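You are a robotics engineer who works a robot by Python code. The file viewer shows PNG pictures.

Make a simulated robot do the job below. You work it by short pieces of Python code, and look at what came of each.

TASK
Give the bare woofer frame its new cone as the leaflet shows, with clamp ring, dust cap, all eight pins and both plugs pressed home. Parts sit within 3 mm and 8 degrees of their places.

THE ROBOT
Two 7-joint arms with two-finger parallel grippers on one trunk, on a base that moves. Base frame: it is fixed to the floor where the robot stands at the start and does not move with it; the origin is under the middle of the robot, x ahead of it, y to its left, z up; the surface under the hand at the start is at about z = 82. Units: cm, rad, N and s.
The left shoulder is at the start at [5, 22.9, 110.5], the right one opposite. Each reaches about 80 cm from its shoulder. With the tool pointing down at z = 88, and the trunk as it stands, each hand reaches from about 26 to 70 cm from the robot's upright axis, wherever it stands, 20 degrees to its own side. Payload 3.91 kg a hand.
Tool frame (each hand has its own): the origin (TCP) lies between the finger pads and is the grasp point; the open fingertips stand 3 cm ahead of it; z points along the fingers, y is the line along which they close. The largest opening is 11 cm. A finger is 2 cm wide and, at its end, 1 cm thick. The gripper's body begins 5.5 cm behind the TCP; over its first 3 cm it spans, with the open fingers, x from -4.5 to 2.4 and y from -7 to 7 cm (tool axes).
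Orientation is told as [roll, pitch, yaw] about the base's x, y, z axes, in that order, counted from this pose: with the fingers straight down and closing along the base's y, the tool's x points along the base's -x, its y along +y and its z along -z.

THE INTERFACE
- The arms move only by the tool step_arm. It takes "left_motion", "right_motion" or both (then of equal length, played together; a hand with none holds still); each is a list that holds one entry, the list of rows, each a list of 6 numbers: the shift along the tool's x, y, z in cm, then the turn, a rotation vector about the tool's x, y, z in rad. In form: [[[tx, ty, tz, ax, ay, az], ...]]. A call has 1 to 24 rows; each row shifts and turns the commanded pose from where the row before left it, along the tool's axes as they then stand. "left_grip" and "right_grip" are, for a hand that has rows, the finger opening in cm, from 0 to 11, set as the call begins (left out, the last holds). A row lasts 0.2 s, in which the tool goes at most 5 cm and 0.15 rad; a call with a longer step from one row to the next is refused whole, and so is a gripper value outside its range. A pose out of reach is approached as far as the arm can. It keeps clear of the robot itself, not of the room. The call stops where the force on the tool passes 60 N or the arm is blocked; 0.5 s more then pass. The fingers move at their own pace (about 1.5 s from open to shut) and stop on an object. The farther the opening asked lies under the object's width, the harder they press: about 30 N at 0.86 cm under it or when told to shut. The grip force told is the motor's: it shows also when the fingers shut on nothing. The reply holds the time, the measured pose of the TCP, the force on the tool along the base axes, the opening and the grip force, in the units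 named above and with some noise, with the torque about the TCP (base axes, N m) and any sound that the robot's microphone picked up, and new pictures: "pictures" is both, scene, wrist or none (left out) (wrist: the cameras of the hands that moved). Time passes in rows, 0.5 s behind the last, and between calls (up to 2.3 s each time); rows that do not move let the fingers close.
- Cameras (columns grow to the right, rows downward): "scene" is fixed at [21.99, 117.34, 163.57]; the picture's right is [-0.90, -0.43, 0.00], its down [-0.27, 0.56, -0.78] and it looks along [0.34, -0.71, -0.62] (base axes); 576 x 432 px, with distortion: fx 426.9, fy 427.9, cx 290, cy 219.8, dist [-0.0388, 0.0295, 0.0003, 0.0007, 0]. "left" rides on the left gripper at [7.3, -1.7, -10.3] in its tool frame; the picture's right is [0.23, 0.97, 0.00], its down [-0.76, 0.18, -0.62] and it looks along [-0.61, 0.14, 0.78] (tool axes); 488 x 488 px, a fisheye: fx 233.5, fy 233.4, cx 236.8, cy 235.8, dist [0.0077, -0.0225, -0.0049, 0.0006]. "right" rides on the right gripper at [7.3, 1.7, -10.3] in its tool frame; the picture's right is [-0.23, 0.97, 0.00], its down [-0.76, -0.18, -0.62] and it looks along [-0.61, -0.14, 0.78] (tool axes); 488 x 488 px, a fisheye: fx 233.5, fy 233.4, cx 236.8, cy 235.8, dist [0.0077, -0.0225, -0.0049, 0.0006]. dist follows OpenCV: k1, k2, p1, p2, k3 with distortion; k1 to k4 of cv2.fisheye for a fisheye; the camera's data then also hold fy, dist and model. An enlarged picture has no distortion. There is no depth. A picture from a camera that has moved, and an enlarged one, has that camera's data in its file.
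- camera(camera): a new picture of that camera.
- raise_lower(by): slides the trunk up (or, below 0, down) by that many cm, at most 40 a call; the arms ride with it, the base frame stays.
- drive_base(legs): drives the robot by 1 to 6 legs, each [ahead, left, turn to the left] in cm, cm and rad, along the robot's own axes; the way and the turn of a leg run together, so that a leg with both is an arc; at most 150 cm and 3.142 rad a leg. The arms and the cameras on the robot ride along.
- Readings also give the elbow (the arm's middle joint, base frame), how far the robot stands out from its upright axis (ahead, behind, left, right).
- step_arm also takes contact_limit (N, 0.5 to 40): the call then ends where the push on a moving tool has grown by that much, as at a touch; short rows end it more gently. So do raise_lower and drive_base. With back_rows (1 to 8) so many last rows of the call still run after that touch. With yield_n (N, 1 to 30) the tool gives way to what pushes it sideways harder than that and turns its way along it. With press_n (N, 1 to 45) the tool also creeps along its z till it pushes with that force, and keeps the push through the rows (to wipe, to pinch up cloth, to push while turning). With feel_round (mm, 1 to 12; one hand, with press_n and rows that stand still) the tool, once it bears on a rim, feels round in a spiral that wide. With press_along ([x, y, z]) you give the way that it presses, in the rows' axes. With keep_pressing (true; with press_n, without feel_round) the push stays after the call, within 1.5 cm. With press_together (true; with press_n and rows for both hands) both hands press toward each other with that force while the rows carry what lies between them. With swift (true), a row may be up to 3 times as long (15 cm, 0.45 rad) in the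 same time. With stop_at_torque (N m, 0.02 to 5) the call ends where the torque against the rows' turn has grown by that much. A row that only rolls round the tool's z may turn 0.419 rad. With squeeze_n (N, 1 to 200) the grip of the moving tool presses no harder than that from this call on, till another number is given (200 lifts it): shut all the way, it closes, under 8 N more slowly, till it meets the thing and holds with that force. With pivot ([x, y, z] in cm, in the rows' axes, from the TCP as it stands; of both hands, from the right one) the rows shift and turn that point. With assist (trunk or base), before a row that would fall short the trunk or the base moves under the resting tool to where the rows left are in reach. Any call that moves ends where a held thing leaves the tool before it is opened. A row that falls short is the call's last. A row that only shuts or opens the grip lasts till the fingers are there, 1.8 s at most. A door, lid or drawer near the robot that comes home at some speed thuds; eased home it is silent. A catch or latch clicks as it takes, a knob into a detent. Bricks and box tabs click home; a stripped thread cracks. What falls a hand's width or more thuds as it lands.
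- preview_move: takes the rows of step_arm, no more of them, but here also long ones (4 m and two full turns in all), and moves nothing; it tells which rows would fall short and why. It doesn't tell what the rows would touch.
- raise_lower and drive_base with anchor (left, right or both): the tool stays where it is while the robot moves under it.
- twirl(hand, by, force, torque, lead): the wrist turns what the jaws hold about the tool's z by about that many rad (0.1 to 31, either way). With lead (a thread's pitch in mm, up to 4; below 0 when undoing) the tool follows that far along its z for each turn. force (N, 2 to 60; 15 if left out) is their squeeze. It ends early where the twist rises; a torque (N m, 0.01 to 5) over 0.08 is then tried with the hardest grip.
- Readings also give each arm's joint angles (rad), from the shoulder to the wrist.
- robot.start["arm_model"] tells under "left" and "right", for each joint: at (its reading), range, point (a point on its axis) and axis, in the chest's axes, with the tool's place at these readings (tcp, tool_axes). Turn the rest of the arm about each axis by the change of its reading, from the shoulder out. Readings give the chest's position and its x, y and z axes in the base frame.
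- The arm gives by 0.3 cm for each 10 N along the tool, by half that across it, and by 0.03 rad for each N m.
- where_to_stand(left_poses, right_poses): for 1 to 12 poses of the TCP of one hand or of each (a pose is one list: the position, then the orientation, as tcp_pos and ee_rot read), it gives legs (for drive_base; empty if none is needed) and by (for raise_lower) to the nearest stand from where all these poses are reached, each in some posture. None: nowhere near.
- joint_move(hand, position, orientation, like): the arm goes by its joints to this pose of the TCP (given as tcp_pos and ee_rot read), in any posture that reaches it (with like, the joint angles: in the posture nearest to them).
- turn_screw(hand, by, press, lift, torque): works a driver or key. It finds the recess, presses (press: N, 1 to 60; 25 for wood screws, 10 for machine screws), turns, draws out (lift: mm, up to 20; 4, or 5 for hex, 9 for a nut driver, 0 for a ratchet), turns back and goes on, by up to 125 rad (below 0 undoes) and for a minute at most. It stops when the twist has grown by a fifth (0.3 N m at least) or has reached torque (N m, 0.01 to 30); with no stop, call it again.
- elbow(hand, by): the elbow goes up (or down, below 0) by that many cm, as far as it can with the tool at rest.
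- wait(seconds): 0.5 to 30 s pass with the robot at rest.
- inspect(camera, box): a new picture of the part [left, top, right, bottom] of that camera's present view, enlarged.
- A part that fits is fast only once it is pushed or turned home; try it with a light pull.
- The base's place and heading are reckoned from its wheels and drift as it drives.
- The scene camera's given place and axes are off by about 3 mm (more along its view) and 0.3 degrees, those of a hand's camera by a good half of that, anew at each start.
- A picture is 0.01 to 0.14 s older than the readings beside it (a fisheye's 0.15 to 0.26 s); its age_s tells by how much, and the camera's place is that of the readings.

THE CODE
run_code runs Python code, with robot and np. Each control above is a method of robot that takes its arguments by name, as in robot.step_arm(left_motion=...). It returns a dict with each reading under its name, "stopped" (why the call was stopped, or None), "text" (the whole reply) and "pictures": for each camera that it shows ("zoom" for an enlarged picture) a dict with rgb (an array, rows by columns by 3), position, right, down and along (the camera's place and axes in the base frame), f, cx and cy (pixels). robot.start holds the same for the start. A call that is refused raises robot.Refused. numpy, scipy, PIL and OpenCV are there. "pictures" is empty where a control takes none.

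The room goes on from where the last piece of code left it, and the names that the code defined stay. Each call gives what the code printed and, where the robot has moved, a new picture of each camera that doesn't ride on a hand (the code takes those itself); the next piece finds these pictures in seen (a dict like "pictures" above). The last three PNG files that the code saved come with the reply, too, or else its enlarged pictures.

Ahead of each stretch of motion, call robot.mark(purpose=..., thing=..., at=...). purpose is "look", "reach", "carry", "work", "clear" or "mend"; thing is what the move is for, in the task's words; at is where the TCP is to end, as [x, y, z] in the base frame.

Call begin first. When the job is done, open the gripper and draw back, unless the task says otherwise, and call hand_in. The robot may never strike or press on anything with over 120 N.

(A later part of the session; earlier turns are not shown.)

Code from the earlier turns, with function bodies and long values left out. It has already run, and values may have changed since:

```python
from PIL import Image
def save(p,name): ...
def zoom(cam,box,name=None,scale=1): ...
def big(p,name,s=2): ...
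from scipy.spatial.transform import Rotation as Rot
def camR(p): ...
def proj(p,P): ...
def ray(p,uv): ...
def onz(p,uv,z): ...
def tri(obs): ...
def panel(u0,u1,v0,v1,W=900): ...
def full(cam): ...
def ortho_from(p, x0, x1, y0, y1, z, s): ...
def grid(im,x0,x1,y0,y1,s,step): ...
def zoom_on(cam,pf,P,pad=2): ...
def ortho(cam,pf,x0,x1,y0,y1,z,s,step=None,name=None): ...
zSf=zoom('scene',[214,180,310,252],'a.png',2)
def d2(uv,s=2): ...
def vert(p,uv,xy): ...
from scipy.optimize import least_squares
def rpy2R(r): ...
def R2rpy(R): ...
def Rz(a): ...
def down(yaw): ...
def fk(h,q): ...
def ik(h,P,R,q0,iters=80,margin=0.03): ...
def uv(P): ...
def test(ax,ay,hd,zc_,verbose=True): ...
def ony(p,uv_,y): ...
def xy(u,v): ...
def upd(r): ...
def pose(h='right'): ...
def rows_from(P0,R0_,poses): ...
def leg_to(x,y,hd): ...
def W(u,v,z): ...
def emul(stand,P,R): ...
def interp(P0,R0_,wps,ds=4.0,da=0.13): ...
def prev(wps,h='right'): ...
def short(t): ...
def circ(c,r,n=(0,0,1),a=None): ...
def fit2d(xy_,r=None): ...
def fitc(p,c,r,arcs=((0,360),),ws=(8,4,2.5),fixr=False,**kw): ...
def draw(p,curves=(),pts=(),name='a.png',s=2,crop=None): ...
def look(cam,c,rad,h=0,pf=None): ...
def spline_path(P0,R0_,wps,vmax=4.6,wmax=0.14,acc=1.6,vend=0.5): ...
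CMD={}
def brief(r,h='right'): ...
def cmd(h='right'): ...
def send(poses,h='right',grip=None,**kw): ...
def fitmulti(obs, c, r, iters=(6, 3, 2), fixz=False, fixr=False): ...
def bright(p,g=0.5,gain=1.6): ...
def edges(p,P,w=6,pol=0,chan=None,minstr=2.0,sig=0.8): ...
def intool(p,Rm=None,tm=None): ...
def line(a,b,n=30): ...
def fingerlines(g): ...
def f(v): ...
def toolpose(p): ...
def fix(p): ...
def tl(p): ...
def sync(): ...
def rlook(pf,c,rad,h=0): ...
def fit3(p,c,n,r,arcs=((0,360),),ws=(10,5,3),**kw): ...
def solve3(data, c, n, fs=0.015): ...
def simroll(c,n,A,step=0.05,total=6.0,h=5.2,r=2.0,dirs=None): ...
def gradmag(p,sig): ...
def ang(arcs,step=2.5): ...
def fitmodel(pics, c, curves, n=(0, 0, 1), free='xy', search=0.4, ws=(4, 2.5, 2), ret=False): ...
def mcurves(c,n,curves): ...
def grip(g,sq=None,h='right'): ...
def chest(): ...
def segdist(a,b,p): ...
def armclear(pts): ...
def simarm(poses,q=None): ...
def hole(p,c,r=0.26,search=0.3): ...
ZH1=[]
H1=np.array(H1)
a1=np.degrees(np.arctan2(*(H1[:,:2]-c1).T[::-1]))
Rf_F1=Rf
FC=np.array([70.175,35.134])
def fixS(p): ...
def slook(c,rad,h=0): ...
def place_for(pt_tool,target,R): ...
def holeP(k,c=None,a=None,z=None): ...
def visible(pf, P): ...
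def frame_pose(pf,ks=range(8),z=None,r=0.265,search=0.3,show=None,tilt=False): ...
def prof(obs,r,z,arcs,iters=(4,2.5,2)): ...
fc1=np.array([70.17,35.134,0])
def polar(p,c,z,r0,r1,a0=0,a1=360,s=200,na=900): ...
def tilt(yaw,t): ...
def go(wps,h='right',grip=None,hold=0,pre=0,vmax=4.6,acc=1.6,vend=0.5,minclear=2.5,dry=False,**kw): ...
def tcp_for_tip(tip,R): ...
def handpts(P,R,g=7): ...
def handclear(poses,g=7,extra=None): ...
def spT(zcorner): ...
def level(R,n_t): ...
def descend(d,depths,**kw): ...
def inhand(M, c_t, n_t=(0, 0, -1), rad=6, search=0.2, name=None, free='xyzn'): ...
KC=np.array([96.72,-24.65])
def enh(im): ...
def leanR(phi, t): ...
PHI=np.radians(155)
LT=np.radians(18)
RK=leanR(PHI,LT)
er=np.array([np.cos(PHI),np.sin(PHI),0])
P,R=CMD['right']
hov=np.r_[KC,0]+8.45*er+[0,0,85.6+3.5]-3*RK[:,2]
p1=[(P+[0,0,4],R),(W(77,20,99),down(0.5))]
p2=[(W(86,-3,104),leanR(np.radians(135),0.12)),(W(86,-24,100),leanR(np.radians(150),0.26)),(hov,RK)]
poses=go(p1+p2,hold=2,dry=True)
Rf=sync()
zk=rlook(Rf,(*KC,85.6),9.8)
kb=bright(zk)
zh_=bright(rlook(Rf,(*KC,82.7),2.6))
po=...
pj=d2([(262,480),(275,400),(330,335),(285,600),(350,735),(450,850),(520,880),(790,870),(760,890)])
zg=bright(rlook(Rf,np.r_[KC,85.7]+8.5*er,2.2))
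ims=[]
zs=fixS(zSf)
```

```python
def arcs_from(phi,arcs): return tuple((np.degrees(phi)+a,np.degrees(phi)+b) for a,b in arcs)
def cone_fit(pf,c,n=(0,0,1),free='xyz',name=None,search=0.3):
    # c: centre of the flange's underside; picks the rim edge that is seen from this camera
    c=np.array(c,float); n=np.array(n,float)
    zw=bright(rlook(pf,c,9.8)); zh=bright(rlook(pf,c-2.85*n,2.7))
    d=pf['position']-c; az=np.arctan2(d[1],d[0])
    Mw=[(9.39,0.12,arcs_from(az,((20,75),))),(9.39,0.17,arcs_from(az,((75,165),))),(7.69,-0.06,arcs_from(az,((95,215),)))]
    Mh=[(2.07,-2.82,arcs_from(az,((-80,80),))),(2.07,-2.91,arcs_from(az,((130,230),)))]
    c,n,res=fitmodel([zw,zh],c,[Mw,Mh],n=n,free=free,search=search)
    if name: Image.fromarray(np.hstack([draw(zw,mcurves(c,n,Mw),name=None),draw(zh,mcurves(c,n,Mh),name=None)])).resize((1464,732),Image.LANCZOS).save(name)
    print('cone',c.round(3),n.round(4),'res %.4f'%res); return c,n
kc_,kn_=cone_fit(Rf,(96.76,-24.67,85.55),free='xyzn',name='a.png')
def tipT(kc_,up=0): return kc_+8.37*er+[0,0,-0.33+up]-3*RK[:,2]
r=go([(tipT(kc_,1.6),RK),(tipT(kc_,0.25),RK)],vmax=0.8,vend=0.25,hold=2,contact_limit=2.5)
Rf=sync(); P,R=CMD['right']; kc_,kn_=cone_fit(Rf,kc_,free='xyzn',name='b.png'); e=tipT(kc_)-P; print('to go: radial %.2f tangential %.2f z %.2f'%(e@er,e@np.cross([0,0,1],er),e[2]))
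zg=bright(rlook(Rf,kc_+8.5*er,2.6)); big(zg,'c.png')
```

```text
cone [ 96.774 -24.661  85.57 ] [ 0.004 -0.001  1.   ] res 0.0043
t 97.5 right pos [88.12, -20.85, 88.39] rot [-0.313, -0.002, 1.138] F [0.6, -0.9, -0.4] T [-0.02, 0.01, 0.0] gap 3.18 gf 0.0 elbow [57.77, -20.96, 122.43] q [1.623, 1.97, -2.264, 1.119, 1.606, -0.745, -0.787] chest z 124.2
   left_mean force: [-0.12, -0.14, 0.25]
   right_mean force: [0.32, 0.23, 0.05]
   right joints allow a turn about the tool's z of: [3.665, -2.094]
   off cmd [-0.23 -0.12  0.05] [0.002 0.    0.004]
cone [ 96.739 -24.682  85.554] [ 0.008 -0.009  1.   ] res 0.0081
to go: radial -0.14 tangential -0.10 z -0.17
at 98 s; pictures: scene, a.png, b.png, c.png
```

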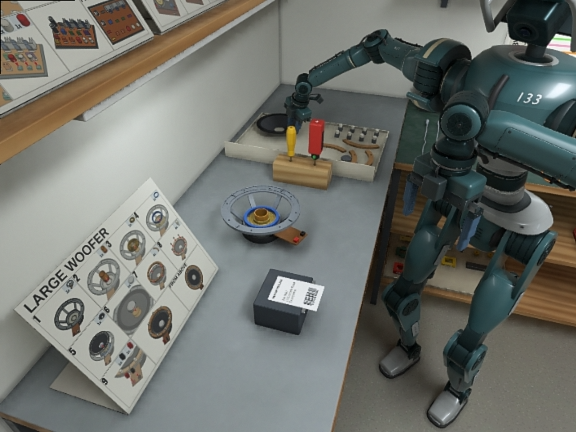

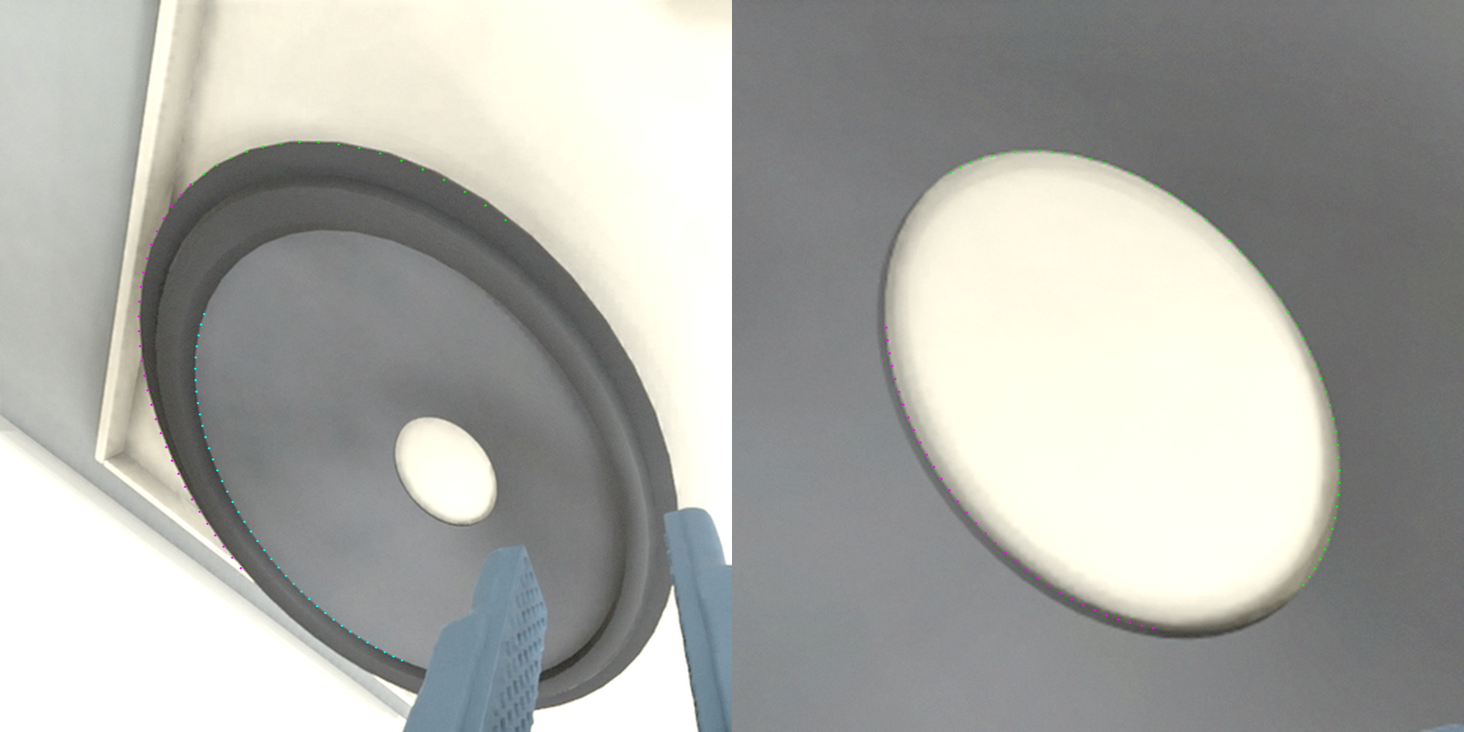

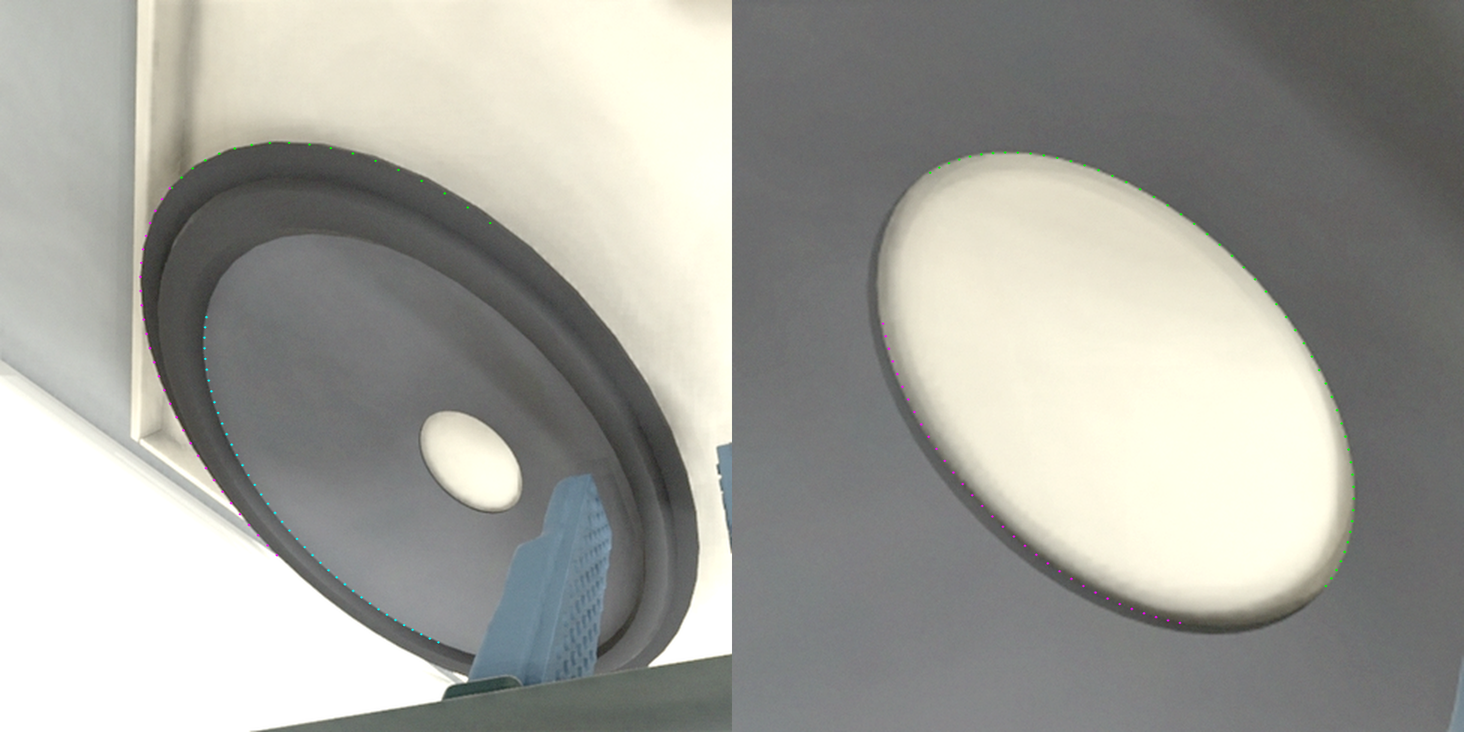

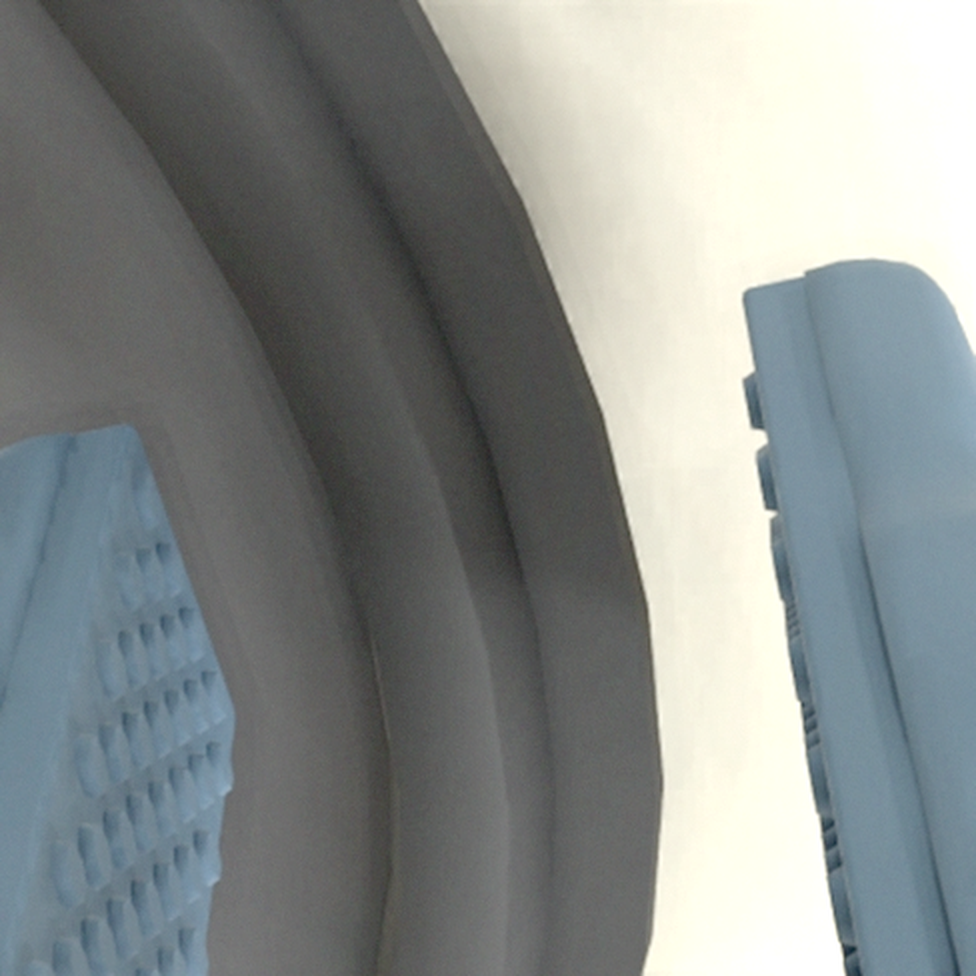

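```python
zw2=bright(rlook(Rf,kc_,9.8)); zh2=bright(rlook(Rf,kc_-[0,0,2.85],2.7))
views=[(kb,zh_,np.array([96.774,-24.661,85.57])),(zw2,zh2,kc_.copy())]
defs={'holeTop':(1,2.07,-2.82,((-80,80),)),'holeBot':(1,2.07,-2.93,((130,230),)),'junc':(0,7.69,-0.06,((95,215),)),'rimTop':(0,9.39,0.03,((70,150),)),'rimBot':(0,9.39,-0.07,((-10,45),))}
par={k:[v[1],v[2]] for k,v in defs.items()}; cs2=[v[2].copy() for v in views]
for w in (5,3,2):
    data=[]
    for i,(zw,zh,_) in enumerate(views):
        d=zw['position']-cs2[i]; az=np.arctan2(d[1],d[0])
        for k,(which,_,_,arcs) in defs.items():
            p=(zw,zh)[which]; es=[edges(p,circ(cs2[i]+[0,0,par[k][1]],par[k][0],a=a),w) for a in ang(arcs_from(az,arcs),1.5)]
            data.append((i,k,p,np.vstack([x[ok] for x,ok in es])))
    def unp(v): return [v[:3],v[3:6]],{'holeTop':[v[6],v[7]],'holeBot':[v[6],v[8]],'junc':[v[9],v[10]],'rimTop':[9.38,v[11]],'rimBot':[9.38,0.0]}
    def f(v):
        cc_,pp=unp(v); return np.concatenate([np.linalg.norm(onz(p,e,cc_[i][2]+pp[k][1])[:,:2]-cc_[i][:2],axis=1)-pp[k][0] for i,k,p,e in data])
    dz=par['rimBot'][1]
    o=least_squares(f,np.r_[cs2[0]+[0,0,dz],cs2[1]+[0,0,dz],2.07,par['holeTop'][1]-dz,par['holeBot'][1]-dz,par['junc'][0],par['junc'][1]-dz,par['rimTop'][1]-dz],loss='cauchy',f_scale=0.015); cs2,par=unp(o.x)
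    print([c.round(3) for c in cs2],{k:np.round(v,3).tolist() for k,v in par.items()},np.median(np.abs(o.fun)))
draw(zw2,[circ(cs2[1]+[0,0,h],r_) for r_,h in par.values()],[],'a.png')
zg=bright(rlook(Rf,kc_+8.5*er,2.6)); draw(zg,[circ(cs2[1]+[0,0,h],r_,a=np.linspace(2,3.6,120)) for r_,h in list(par.values())[2:]],[],'b.png')
```

```text
[array([ 96.711, -24.664,  85.596]), array([ 96.674, -24.667,  85.55 ])] {'holeTop': [2.07, -2.758], 'holeBot': [2.07, -2.9], 'junc': [7.682, -0.066], 'rimTop': [9.38, 0.1], 'rimBot': [9.38, 0.0]} 0.005286651592829372
[array([ 96.709, -24.661,  85.601]), array([ 96.672, -24.666,  85.553])] {'holeTop': [2.072, -2.757], 'holeBot': [2.072, -2.901], 'junc': [7.683, -0.07], 'rimTop': [9.38, 0.098], 'rimBot': [9.38, 0.0]} 0.004704743032730718
[array([ 96.705, -24.659,  85.606]), array([ 96.67 , -24.665,  85.558])] {'holeTop': [2.071, -2.761], 'holeBot': [2.071, -2.894], 'junc': [7.686, -0.075], 'rimTop': [9.38, 0.095], 'rimBot': [9.38, 0.0]} 0.003442094561868725
at 98 s; pictures: a.png, b.png
```

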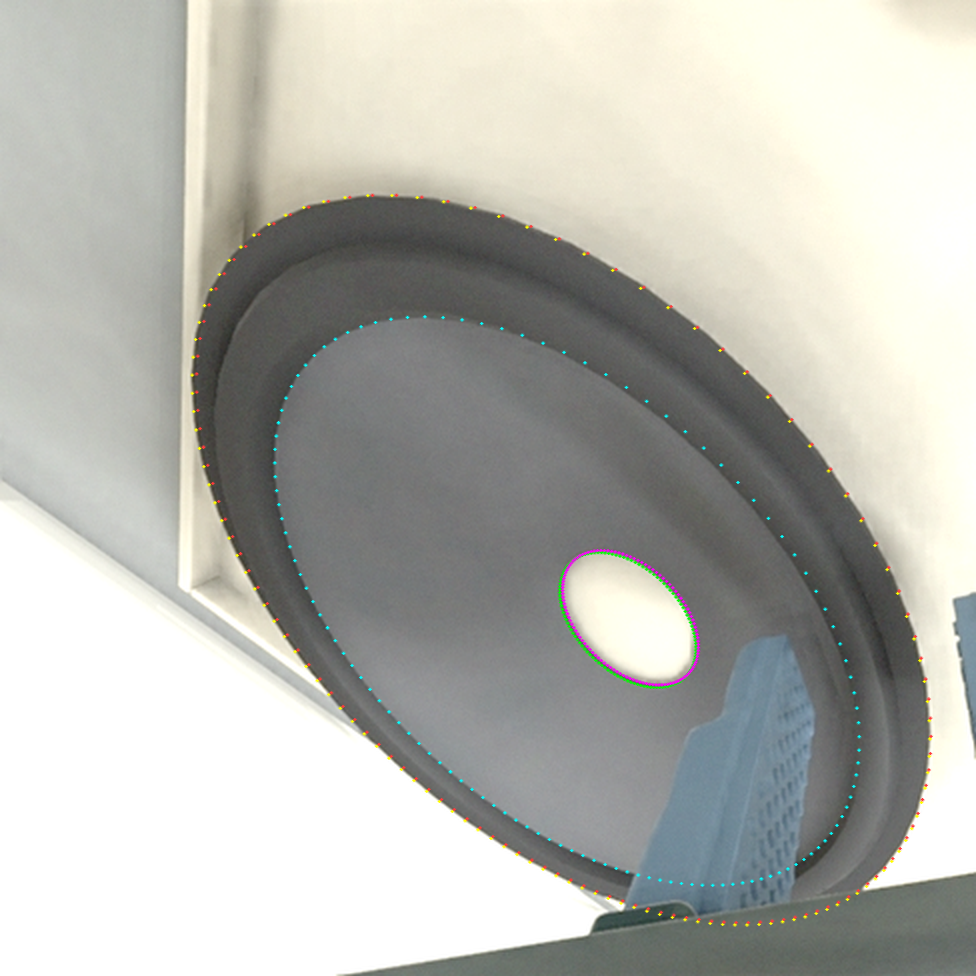

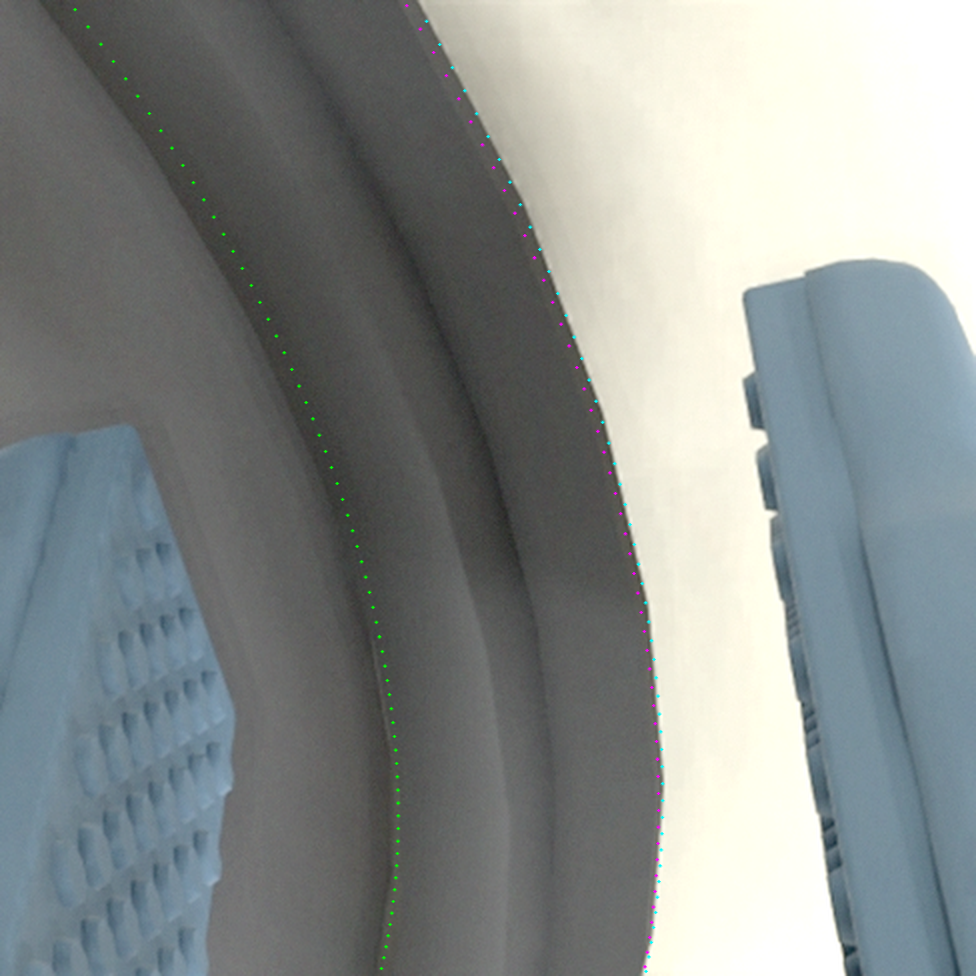

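```python
def cone_fit(pf,c,n=(0,0,1),free='xyz',name=None,search=0.3,ws=(4,2.5,2),hole=True):
    c=np.array(c,float); n=np.array(n,float)
    zw=bright(rlook(pf,c,9.8)); zh=bright(rlook(pf,c-2.85*n,2.7))
    d=pf['position']-c; az=np.arctan2(d[1],d[0])
    Mw=[(9.38,0.0,arcs_from(az,((-10,45),))),(9.38,0.095,arcs_from(az,((70,150),))),(7.686,-0.075,arcs_from(az,((95,215),)))]
    Mh=[(2.071,-2.761,arcs_from(az,((-80,80),))),(2.071,-2.894,arcs_from(az,((130,230),)))]
    c,n,res=fitmodel([zw,zh][:1+hole],c,[Mw,Mh][:1+hole],n=n,free=free,search=search,ws=ws)
    if name: Image.fromarray(np.hstack([draw(zw,mcurves(c,n,Mw),name=None),draw(zh,mcurves(c,n,Mh),name=None)])).resize((1464,732),Image.LANCZOS).save(name)
    print('cone',c.round(3),n.round(4),'res %.4f'%res); return c,n
kc_=cs2[1].copy(); T=tipT(kc_,-0.02); print(T-P)
r=send([(T,R)]*3)
Rf=sync(); P,R=CMD['right']; kc_,kn_=cone_fit(Rf,kc_,free='xyzn',search=0.2); e=tipT(kc_)-P; print('to go: radial %.2f tangential %.2f z %.2f'%(e@er,e@np.cross([0,0,1],er),e[2]))
if abs(e[2])<0.1 and abs(e@er)<0.2:
    r=grip(0,15)
    Rf=sync(); P,R=CMD['right']; big(bright(Rf,0.7,1.25),'a.png',1.5); zg=bright(rlook(Rf,kc_+8.5*er,2.6)); big(zg,'c.png')
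    kc2,kn2=cone_fit(Rf,kc_,free='xyzn',name='b.png',ws=(8,4,2.5,2))
```

```text
[ 0.098  0.053 -0.185]
t 98.2 right pos [88.28, -20.9, 88.05] rot [-0.313, -0.002, 1.138] F [0.2, 0.0, 0.7] T [-0.01, -0.01, 0.01] gap 3.18 gf 0.1 elbow [57.7, -20.81, 122.36] q [1.634, 1.967, -2.279, 1.108, 1.613, -0.74, -0.792] chest z 124.2
   left_mean force: [0.25, 0.02, -0.23]
   right_mean force: [0.29, -0.19, 0.2]
   right joints allow a turn about the tool's z of: [3.84, -2.094]
   off cmd [ 0.04 -0.16 -0.01] [-0.002  0.    -0.   ]
cone [ 96.711 -24.618  85.554] [-0.    -0.001  1.   ] res 0.0036
to go: radial 0.02 tangential -0.19 z 0.07
t 99.6 right pos [88.26, -20.86, 88.04] rot [-0.315, -0.001, 1.139] F [0.6, 0.2, 0.1] T [-0.02, 0.0, 0.03] gap 1.52 gf 13.9 elbow [57.54, -20.98, 122.26] q [1.628, 1.965, -2.278, 1.114, 1.609, -0.738, -0.787] chest z 124.2
   left_mean force: [0.18, 0.0, 0.21]
   right_mean force: [0.09, 0.19, 0.14]
   right joints allow a turn about the tool's z of: [3.84, -2.094]
   off cmd [0.04 0.01 0.04] [-0.004 -0.     0.   ]
cone [ 96.551 -24.672  85.542] [-0.008 -0.002  1.   ] res 0.0036
at 100 s; pictures: scene, a.png, c.png, b.png
```

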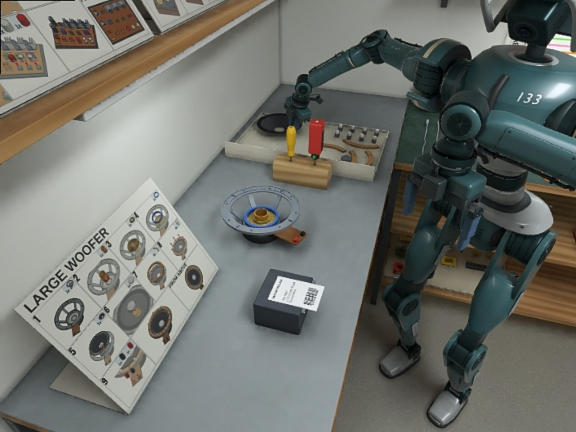

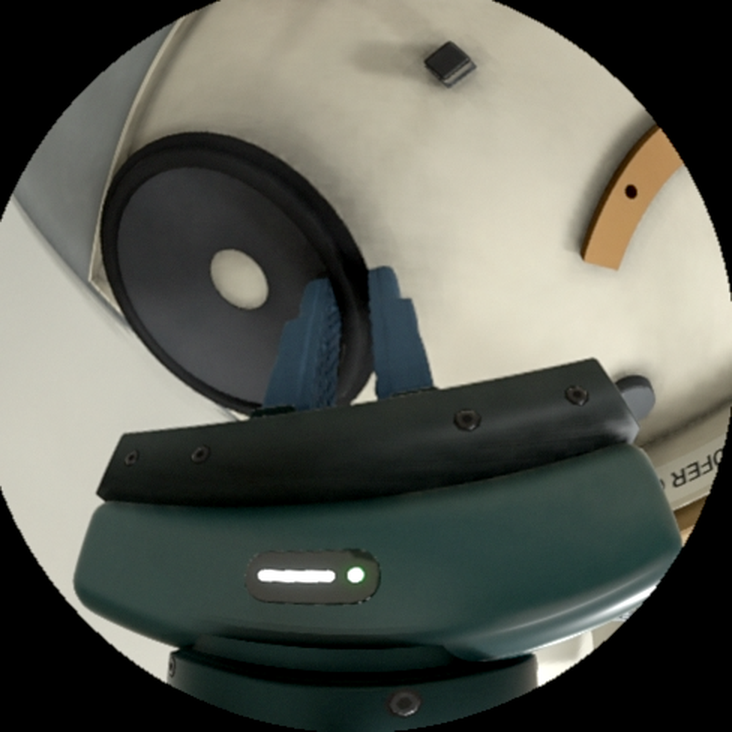

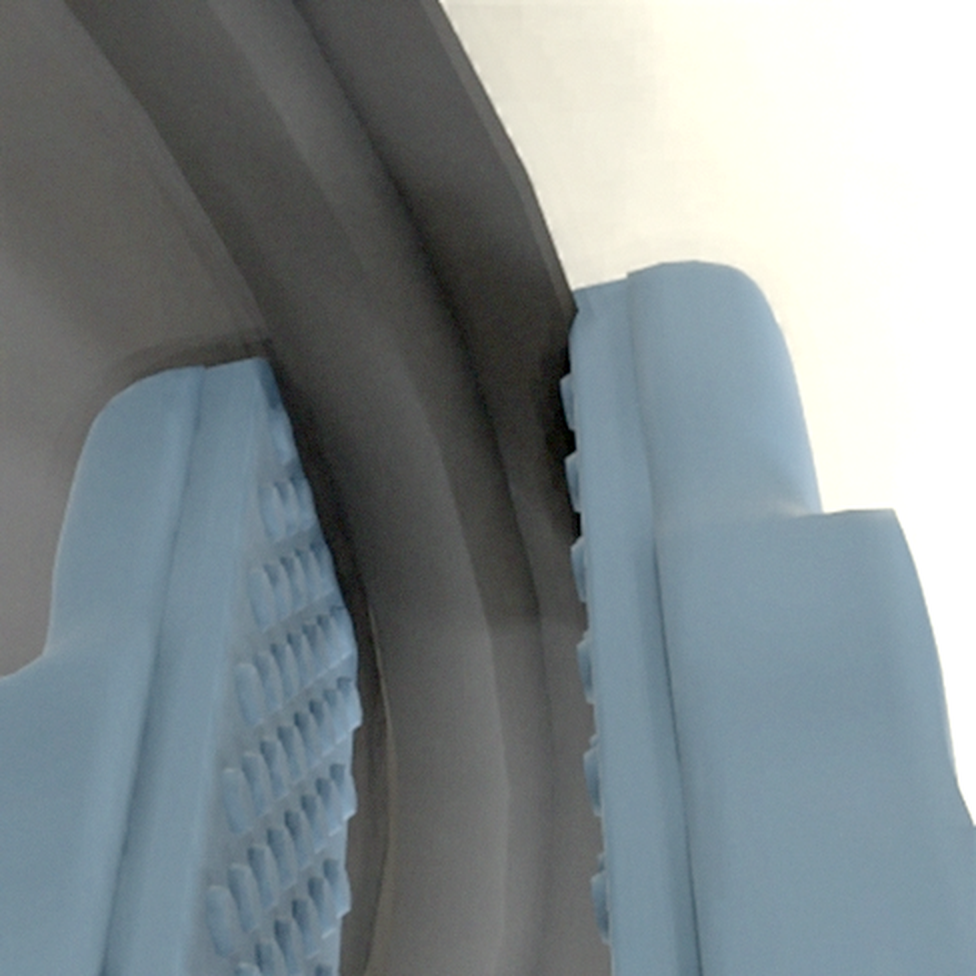

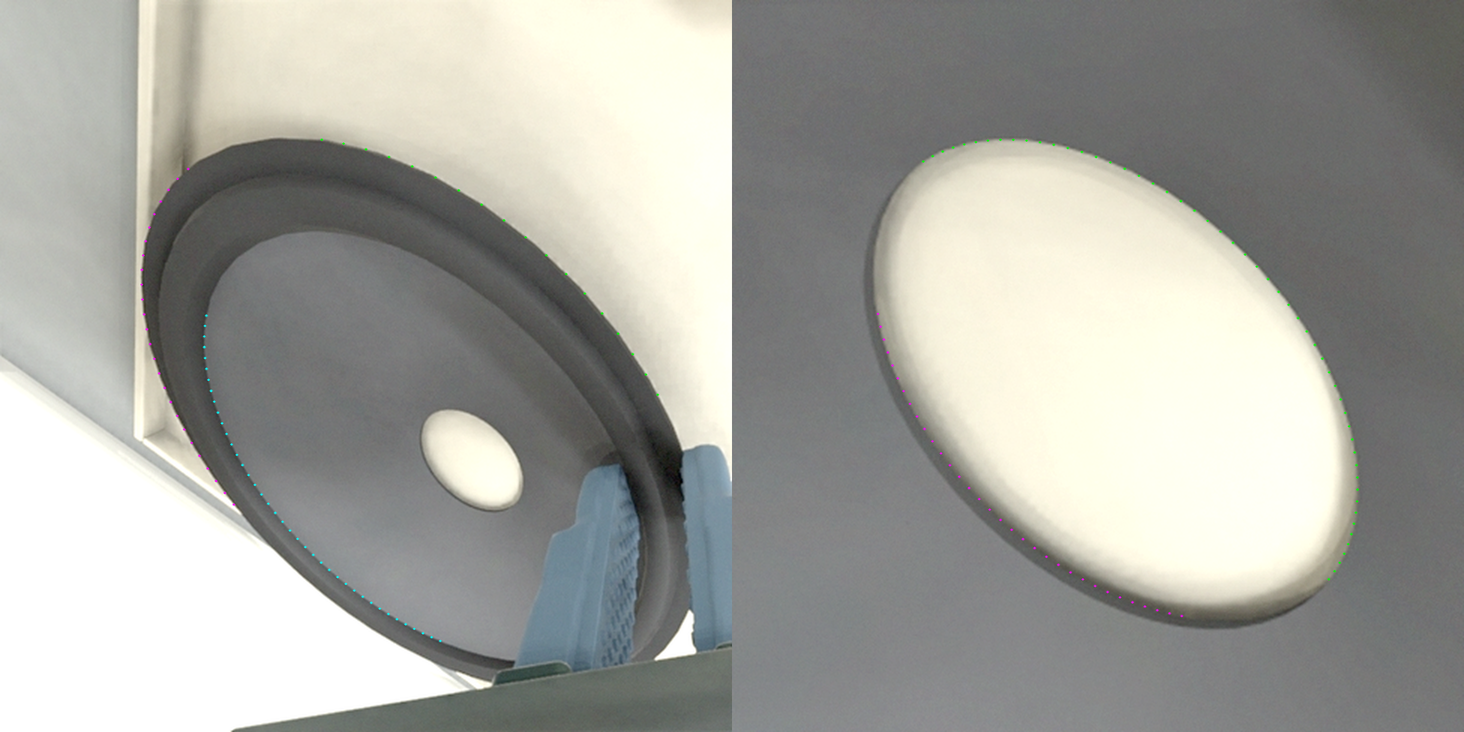

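```python
k_t,kn_t=R.T@(kc2-P),R.T@kn2; print(k_t,kn_t)
robot.mark(purpose='carry',thing='cone',at=[62.3,39.0,94.0])
r=go([(P+[0,0,2.5],R)],vmax=0.8,acc=0.4,hold=2)
Rf=sync(); P,R=CMD['right']
kc2,kn2=cone_fit(Rf,P+R@k_t,R@kn_t,free='xyzn',name='b.png',ws=(10,5,2.5,2)); k_t,kn_t=R.T@(kc2-P),R.T@kn2; print(k_t,kn_t)
big(slook((95,-24,85),11,6),'a.png')
```

```text
[ 0.004 -7.976  5.18 ] [ 0.002 -0.304 -0.953]
t 101.1 right pos [88.17, -20.83, 90.55] rot [-0.315, -0.001, 1.137] F [0.0, 0.1, -1.0] T [0.01, 0.03, 0.01] gap 1.51 gf 14.1 elbow [56.66, -21.81, 123.18] q [1.559, 2.005, -2.138, 1.166, 1.571, -0.808, -0.778] chest z 124.2
   left_mean force: [0.23, 0.28, 0.09]
   right_mean force: [0.19, 0.24, -0.18]
   right joints allow a turn about the tool's z of: [3.665, -2.094]
   off cmd [-0.03  0.01  0.05] [-0.001  0.    -0.003]
cone [ 96.532 -24.609  87.917] [ 0.008 -0.008  1.   ] res 0.0057
[ 0.016 -7.934  5.317] [ 0.002 -0.32  -0.947]
at 101 s; pictures: scene, b.png, a.png
```

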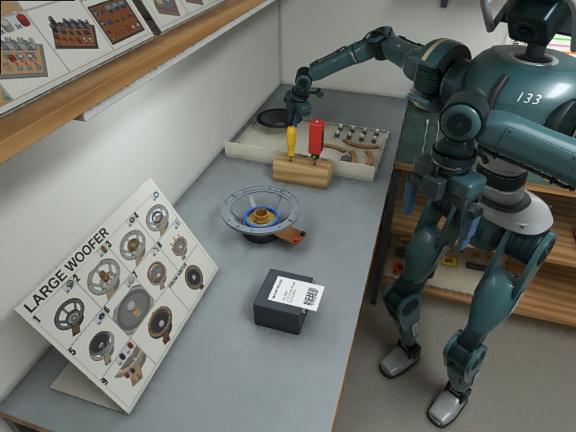

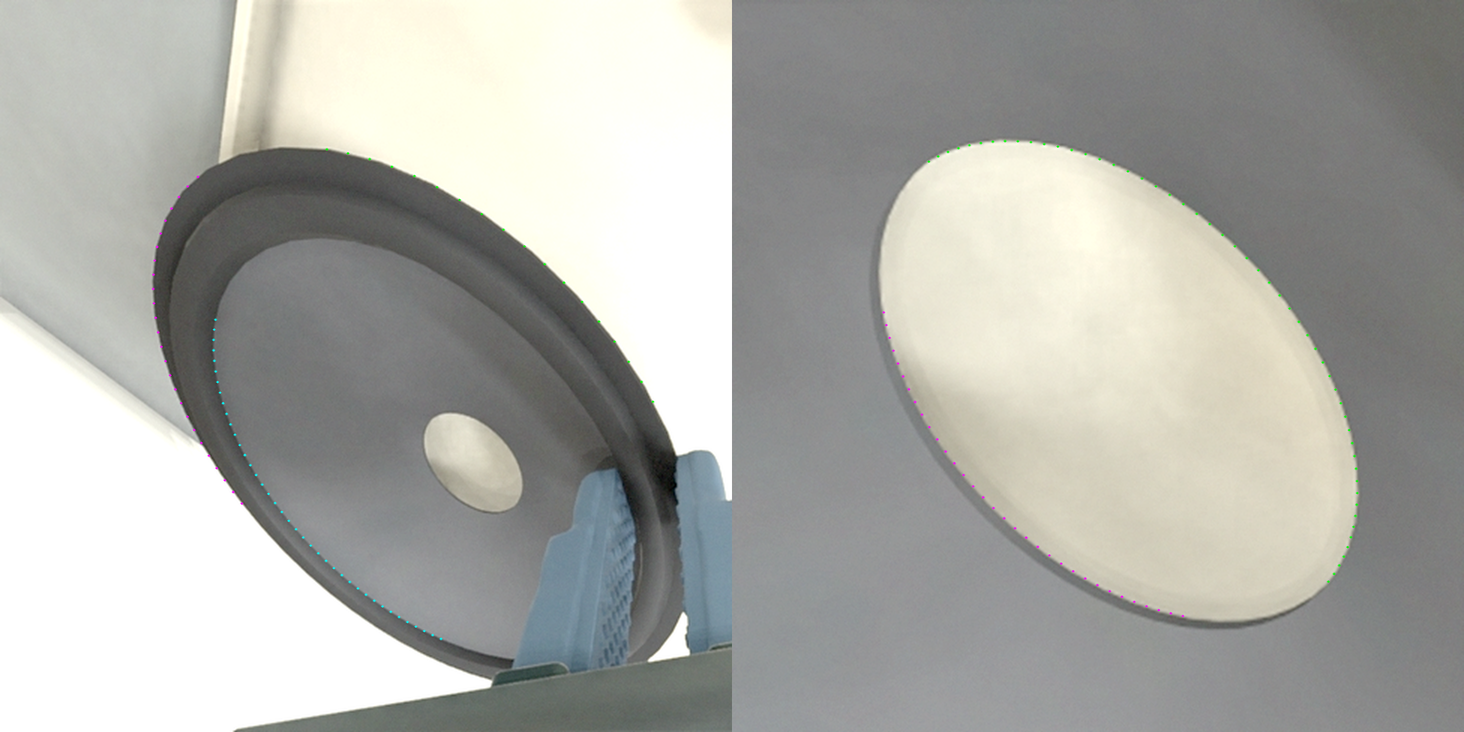

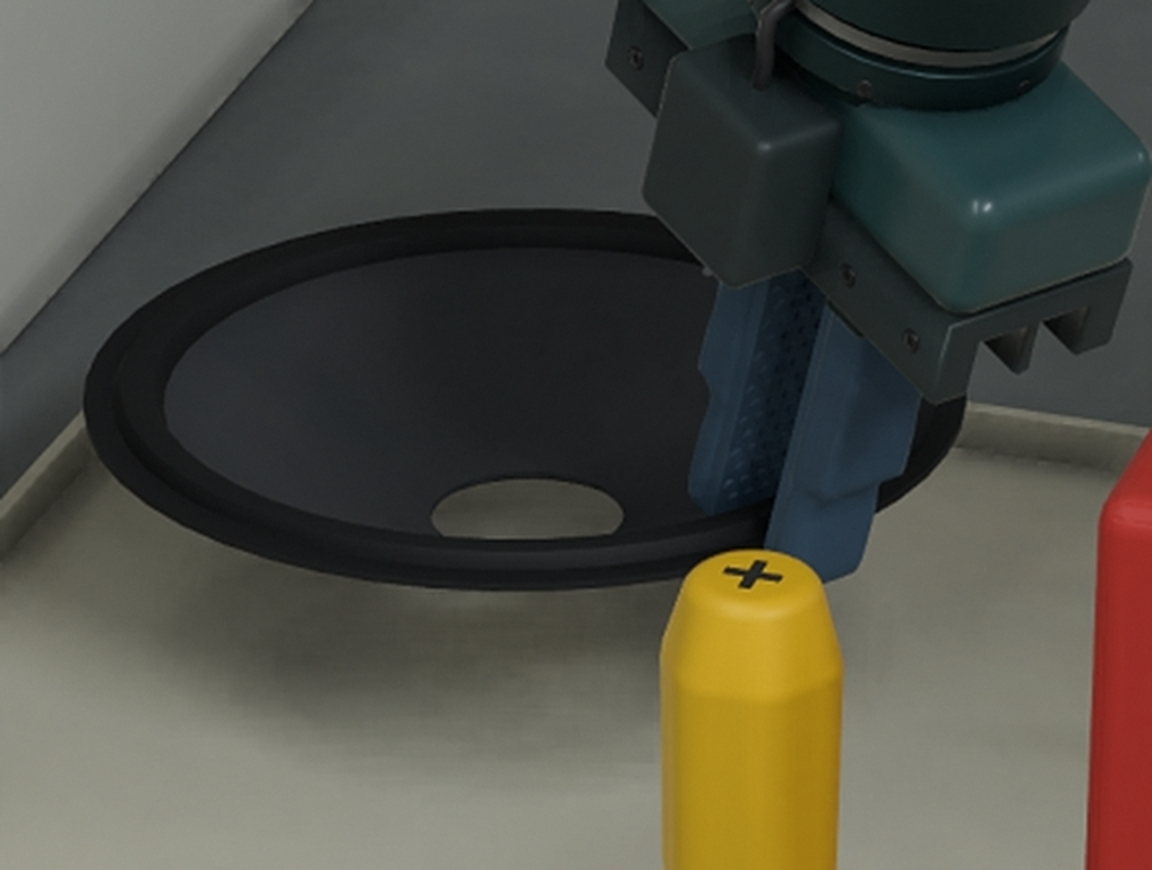

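```python
r=upd(robot.wait(seconds=1.0))
Rf=sync(); P,R=CMD['right']
kc2,kn2=cone_fit(Rf,P+R@k_t,R@kn_t,free='xyzn',ws=(6,3,2.5,2),search=0.15); k_t,kn_t=R.T@(kc2-P),R.T@kn2; print(k_t,kn_t)
PH2=np.radians(145); RK2=Rz(PH2-PHI)@R
hovF=place_for(k_t,(*FC,95.6),RK2); print(hovF,uv(hovF))
path=[(W(84.5,-31,97),R),(W(84.5,-18,103.5),R),(W(84.5,-4,104.5),R),(W(77,17,103),RK2),(hovF+[0.3,-0.5,2.2],RK2),(hovF,RK2)]
poses=go(path,hold=2,dry=True,vmax=4.2,acc=1.2); ex=np.vstack([circ(k_t,9.4,kn_t),circ(k_t-2.9*kn_t,2.1,kn_t)])
print([handclear([p],1.5,ex) for p in poses]); print([np.r_[uv(p+Rr@k_t),(p+Rr@k_t)[2]].round(1).tolist() for p,Rr in poses])
q=simarm(poses)[0]; print(simarm(interp(hovF,RK2,[(hovF-[0,0,4.5],RK2)]),q)[:2])
```

```text
cone [ 96.561 -24.575  87.894] [ 0.008 -0.009  1.   ] res 0.0039
[ 0.02  -7.942  5.333] [ 0.003 -0.321 -0.947]
[62.627 40.401 98.209] (np.float64(67.8857378403583), np.float64(30.75425798707012))
24 rows; clear 7.3 q [ 1.33  0.72 -1.45  1.45  1.19 -1.75  0.85] elbow [ 63.5  14.3 118.5] max elbow z 126.8 every row is in reach
[15.3, 14.9, 14.4, 12.3, 9.5, 7.0, 5.7, 5.5, 5.0, 5.0, 4.2, 3.6, 3.6, 4.4, 6.0, 8.3, 10.9, 13.9, 16.9, 18.9, 19.3, 19.3, 19.3, 19.3]
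[[91.9, -38.3, 88.8], [92.0, -37.8, 90.9], [92.1, -36.4, 93.8], [92.3, -33.5, 96.7], [92.3, -30.0, 98.8], [92.2, -26.2, 100.2], [92.2, -22.1, 101.0], [92.3, -18.0, 101.4], [92.3, -13.9, 101.7], [92.2, -9.8, 101.9], [91.6, -6.0, 101.8], [90.4, -2.2, 101.7], [88.8, 1.4, 101.4], [87.0, 4.9, 101.0], [85.0, 8.4, 100.7], [83.0, 11.9, 100.3], [80.8, 15.3, 99.9], [78.5, 18.7, 99.5], [76.1, 21.8, 98.9], [74.8, 24.0, 97.7], [74.6, 24.4, 96.1], [74.6, 24.4, 95.6], [74.6, 24.4, 95.6], [74.6, 24.4, 95.6]]
(array([ 1.256,  0.7  , -1.475,  1.395,  1.144, -1.66 ,  0.857]), np.float64(7.754362477445639))
at 102 s; pictures: scene, 489_zoom.png, 490_zoom.png
```

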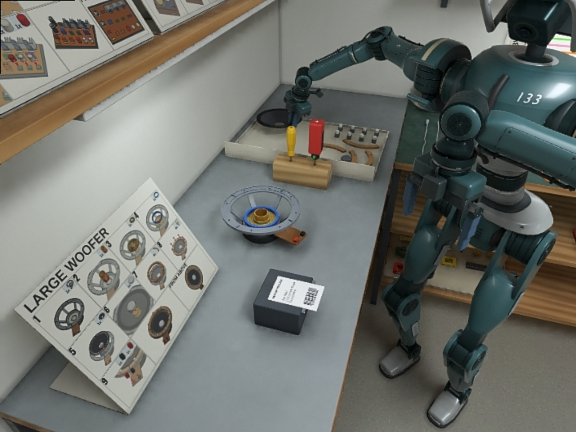

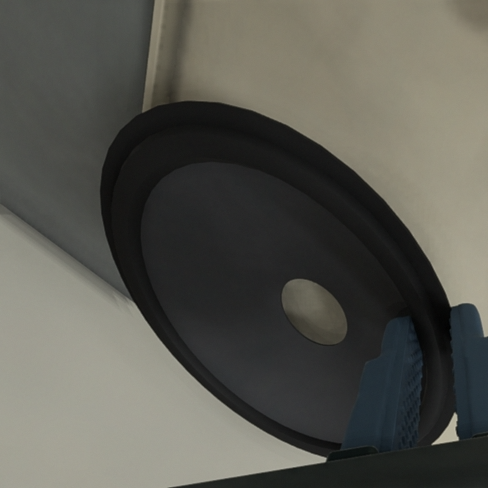

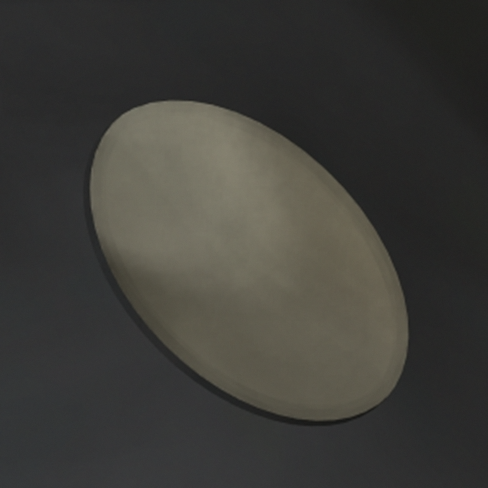

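```python
r=go(path,hold=2,vmax=4.2,acc=1.2)
Rf=sync(); P,R=CMD['right']; big(bright(Rf,0.7,1.25),'a.png',1.5)
kc2,kn2=cone_fit(Rf,P+R@k_t,R@kn_t,free='xyzn',ws=(8,4,2.5,2),search=0.15,name='b.png'); k_t,kn_t=R.T@(kc2-P),R.T@kn2; print(k_t,kn_t)
fc,fa=frame_pose(Rf,tilt=False); big(slook((*FC,90),12,6),'c.png')
```

```text
t 107.0 right pos [62.39, 40.28, 98.0] rot [-0.312, -0.003, 0.968] F [-0.1, -1.0, -0.8] T [0.04, 0.03, -0.01] gap 1.46 gf 14.2 elbow [63.57, 14.12, 118.76] q [1.344, 0.73, -1.47, 1.459, 1.204, -1.738, 0.864] chest z 123.9
   left_mean force: [0.35, -0.16, -0.07]
   right_mean force: [0.28, 0.2, -0.47]
   right joints allow a turn about the tool's z of: [2.269, -3.84]
   off cmd [-0.24 -0.12 -0.21] [0.003 0.002 0.005]
cone [69.984 35.105 95.135] [ 0.027 -0.029  0.999] res 0.0034
[ 0.002 -7.879  5.564] [ 0.003 -0.343 -0.939]
numpy/_core/fromnumeric.py:3860: RuntimeWarning: Mean of empty slice.
  return _methods._mean(a, axis=axis, dtype=dtype,
numpy/_core/_methods.py:144: RuntimeWarning: invalid value encountered in scalar divide
  ret = ret.dtype.type(ret / rcount)
code25:20: RuntimeWarning: Mean of empty slice.
  c0=xy_.mean(0); A=np.c_[2*xy_,np.ones(len(xy_))]; s=np.linalg.lstsq(A,(xy_**2).sum(1),rcond=None)[0]; c0=s[:2]; r0=np.sqrt(s[2]+c0@c0)
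numpy/_core/_methods.py:136: RuntimeWarning: invalid value encountered in divide
  ret = um.true_divide(
frame from holes [3, 4, 5] [70.086 35.134 -0.134] yaw -7.37  res 0.0033
at 107 s; pictures: scene, a.png, b.png, c.png
```

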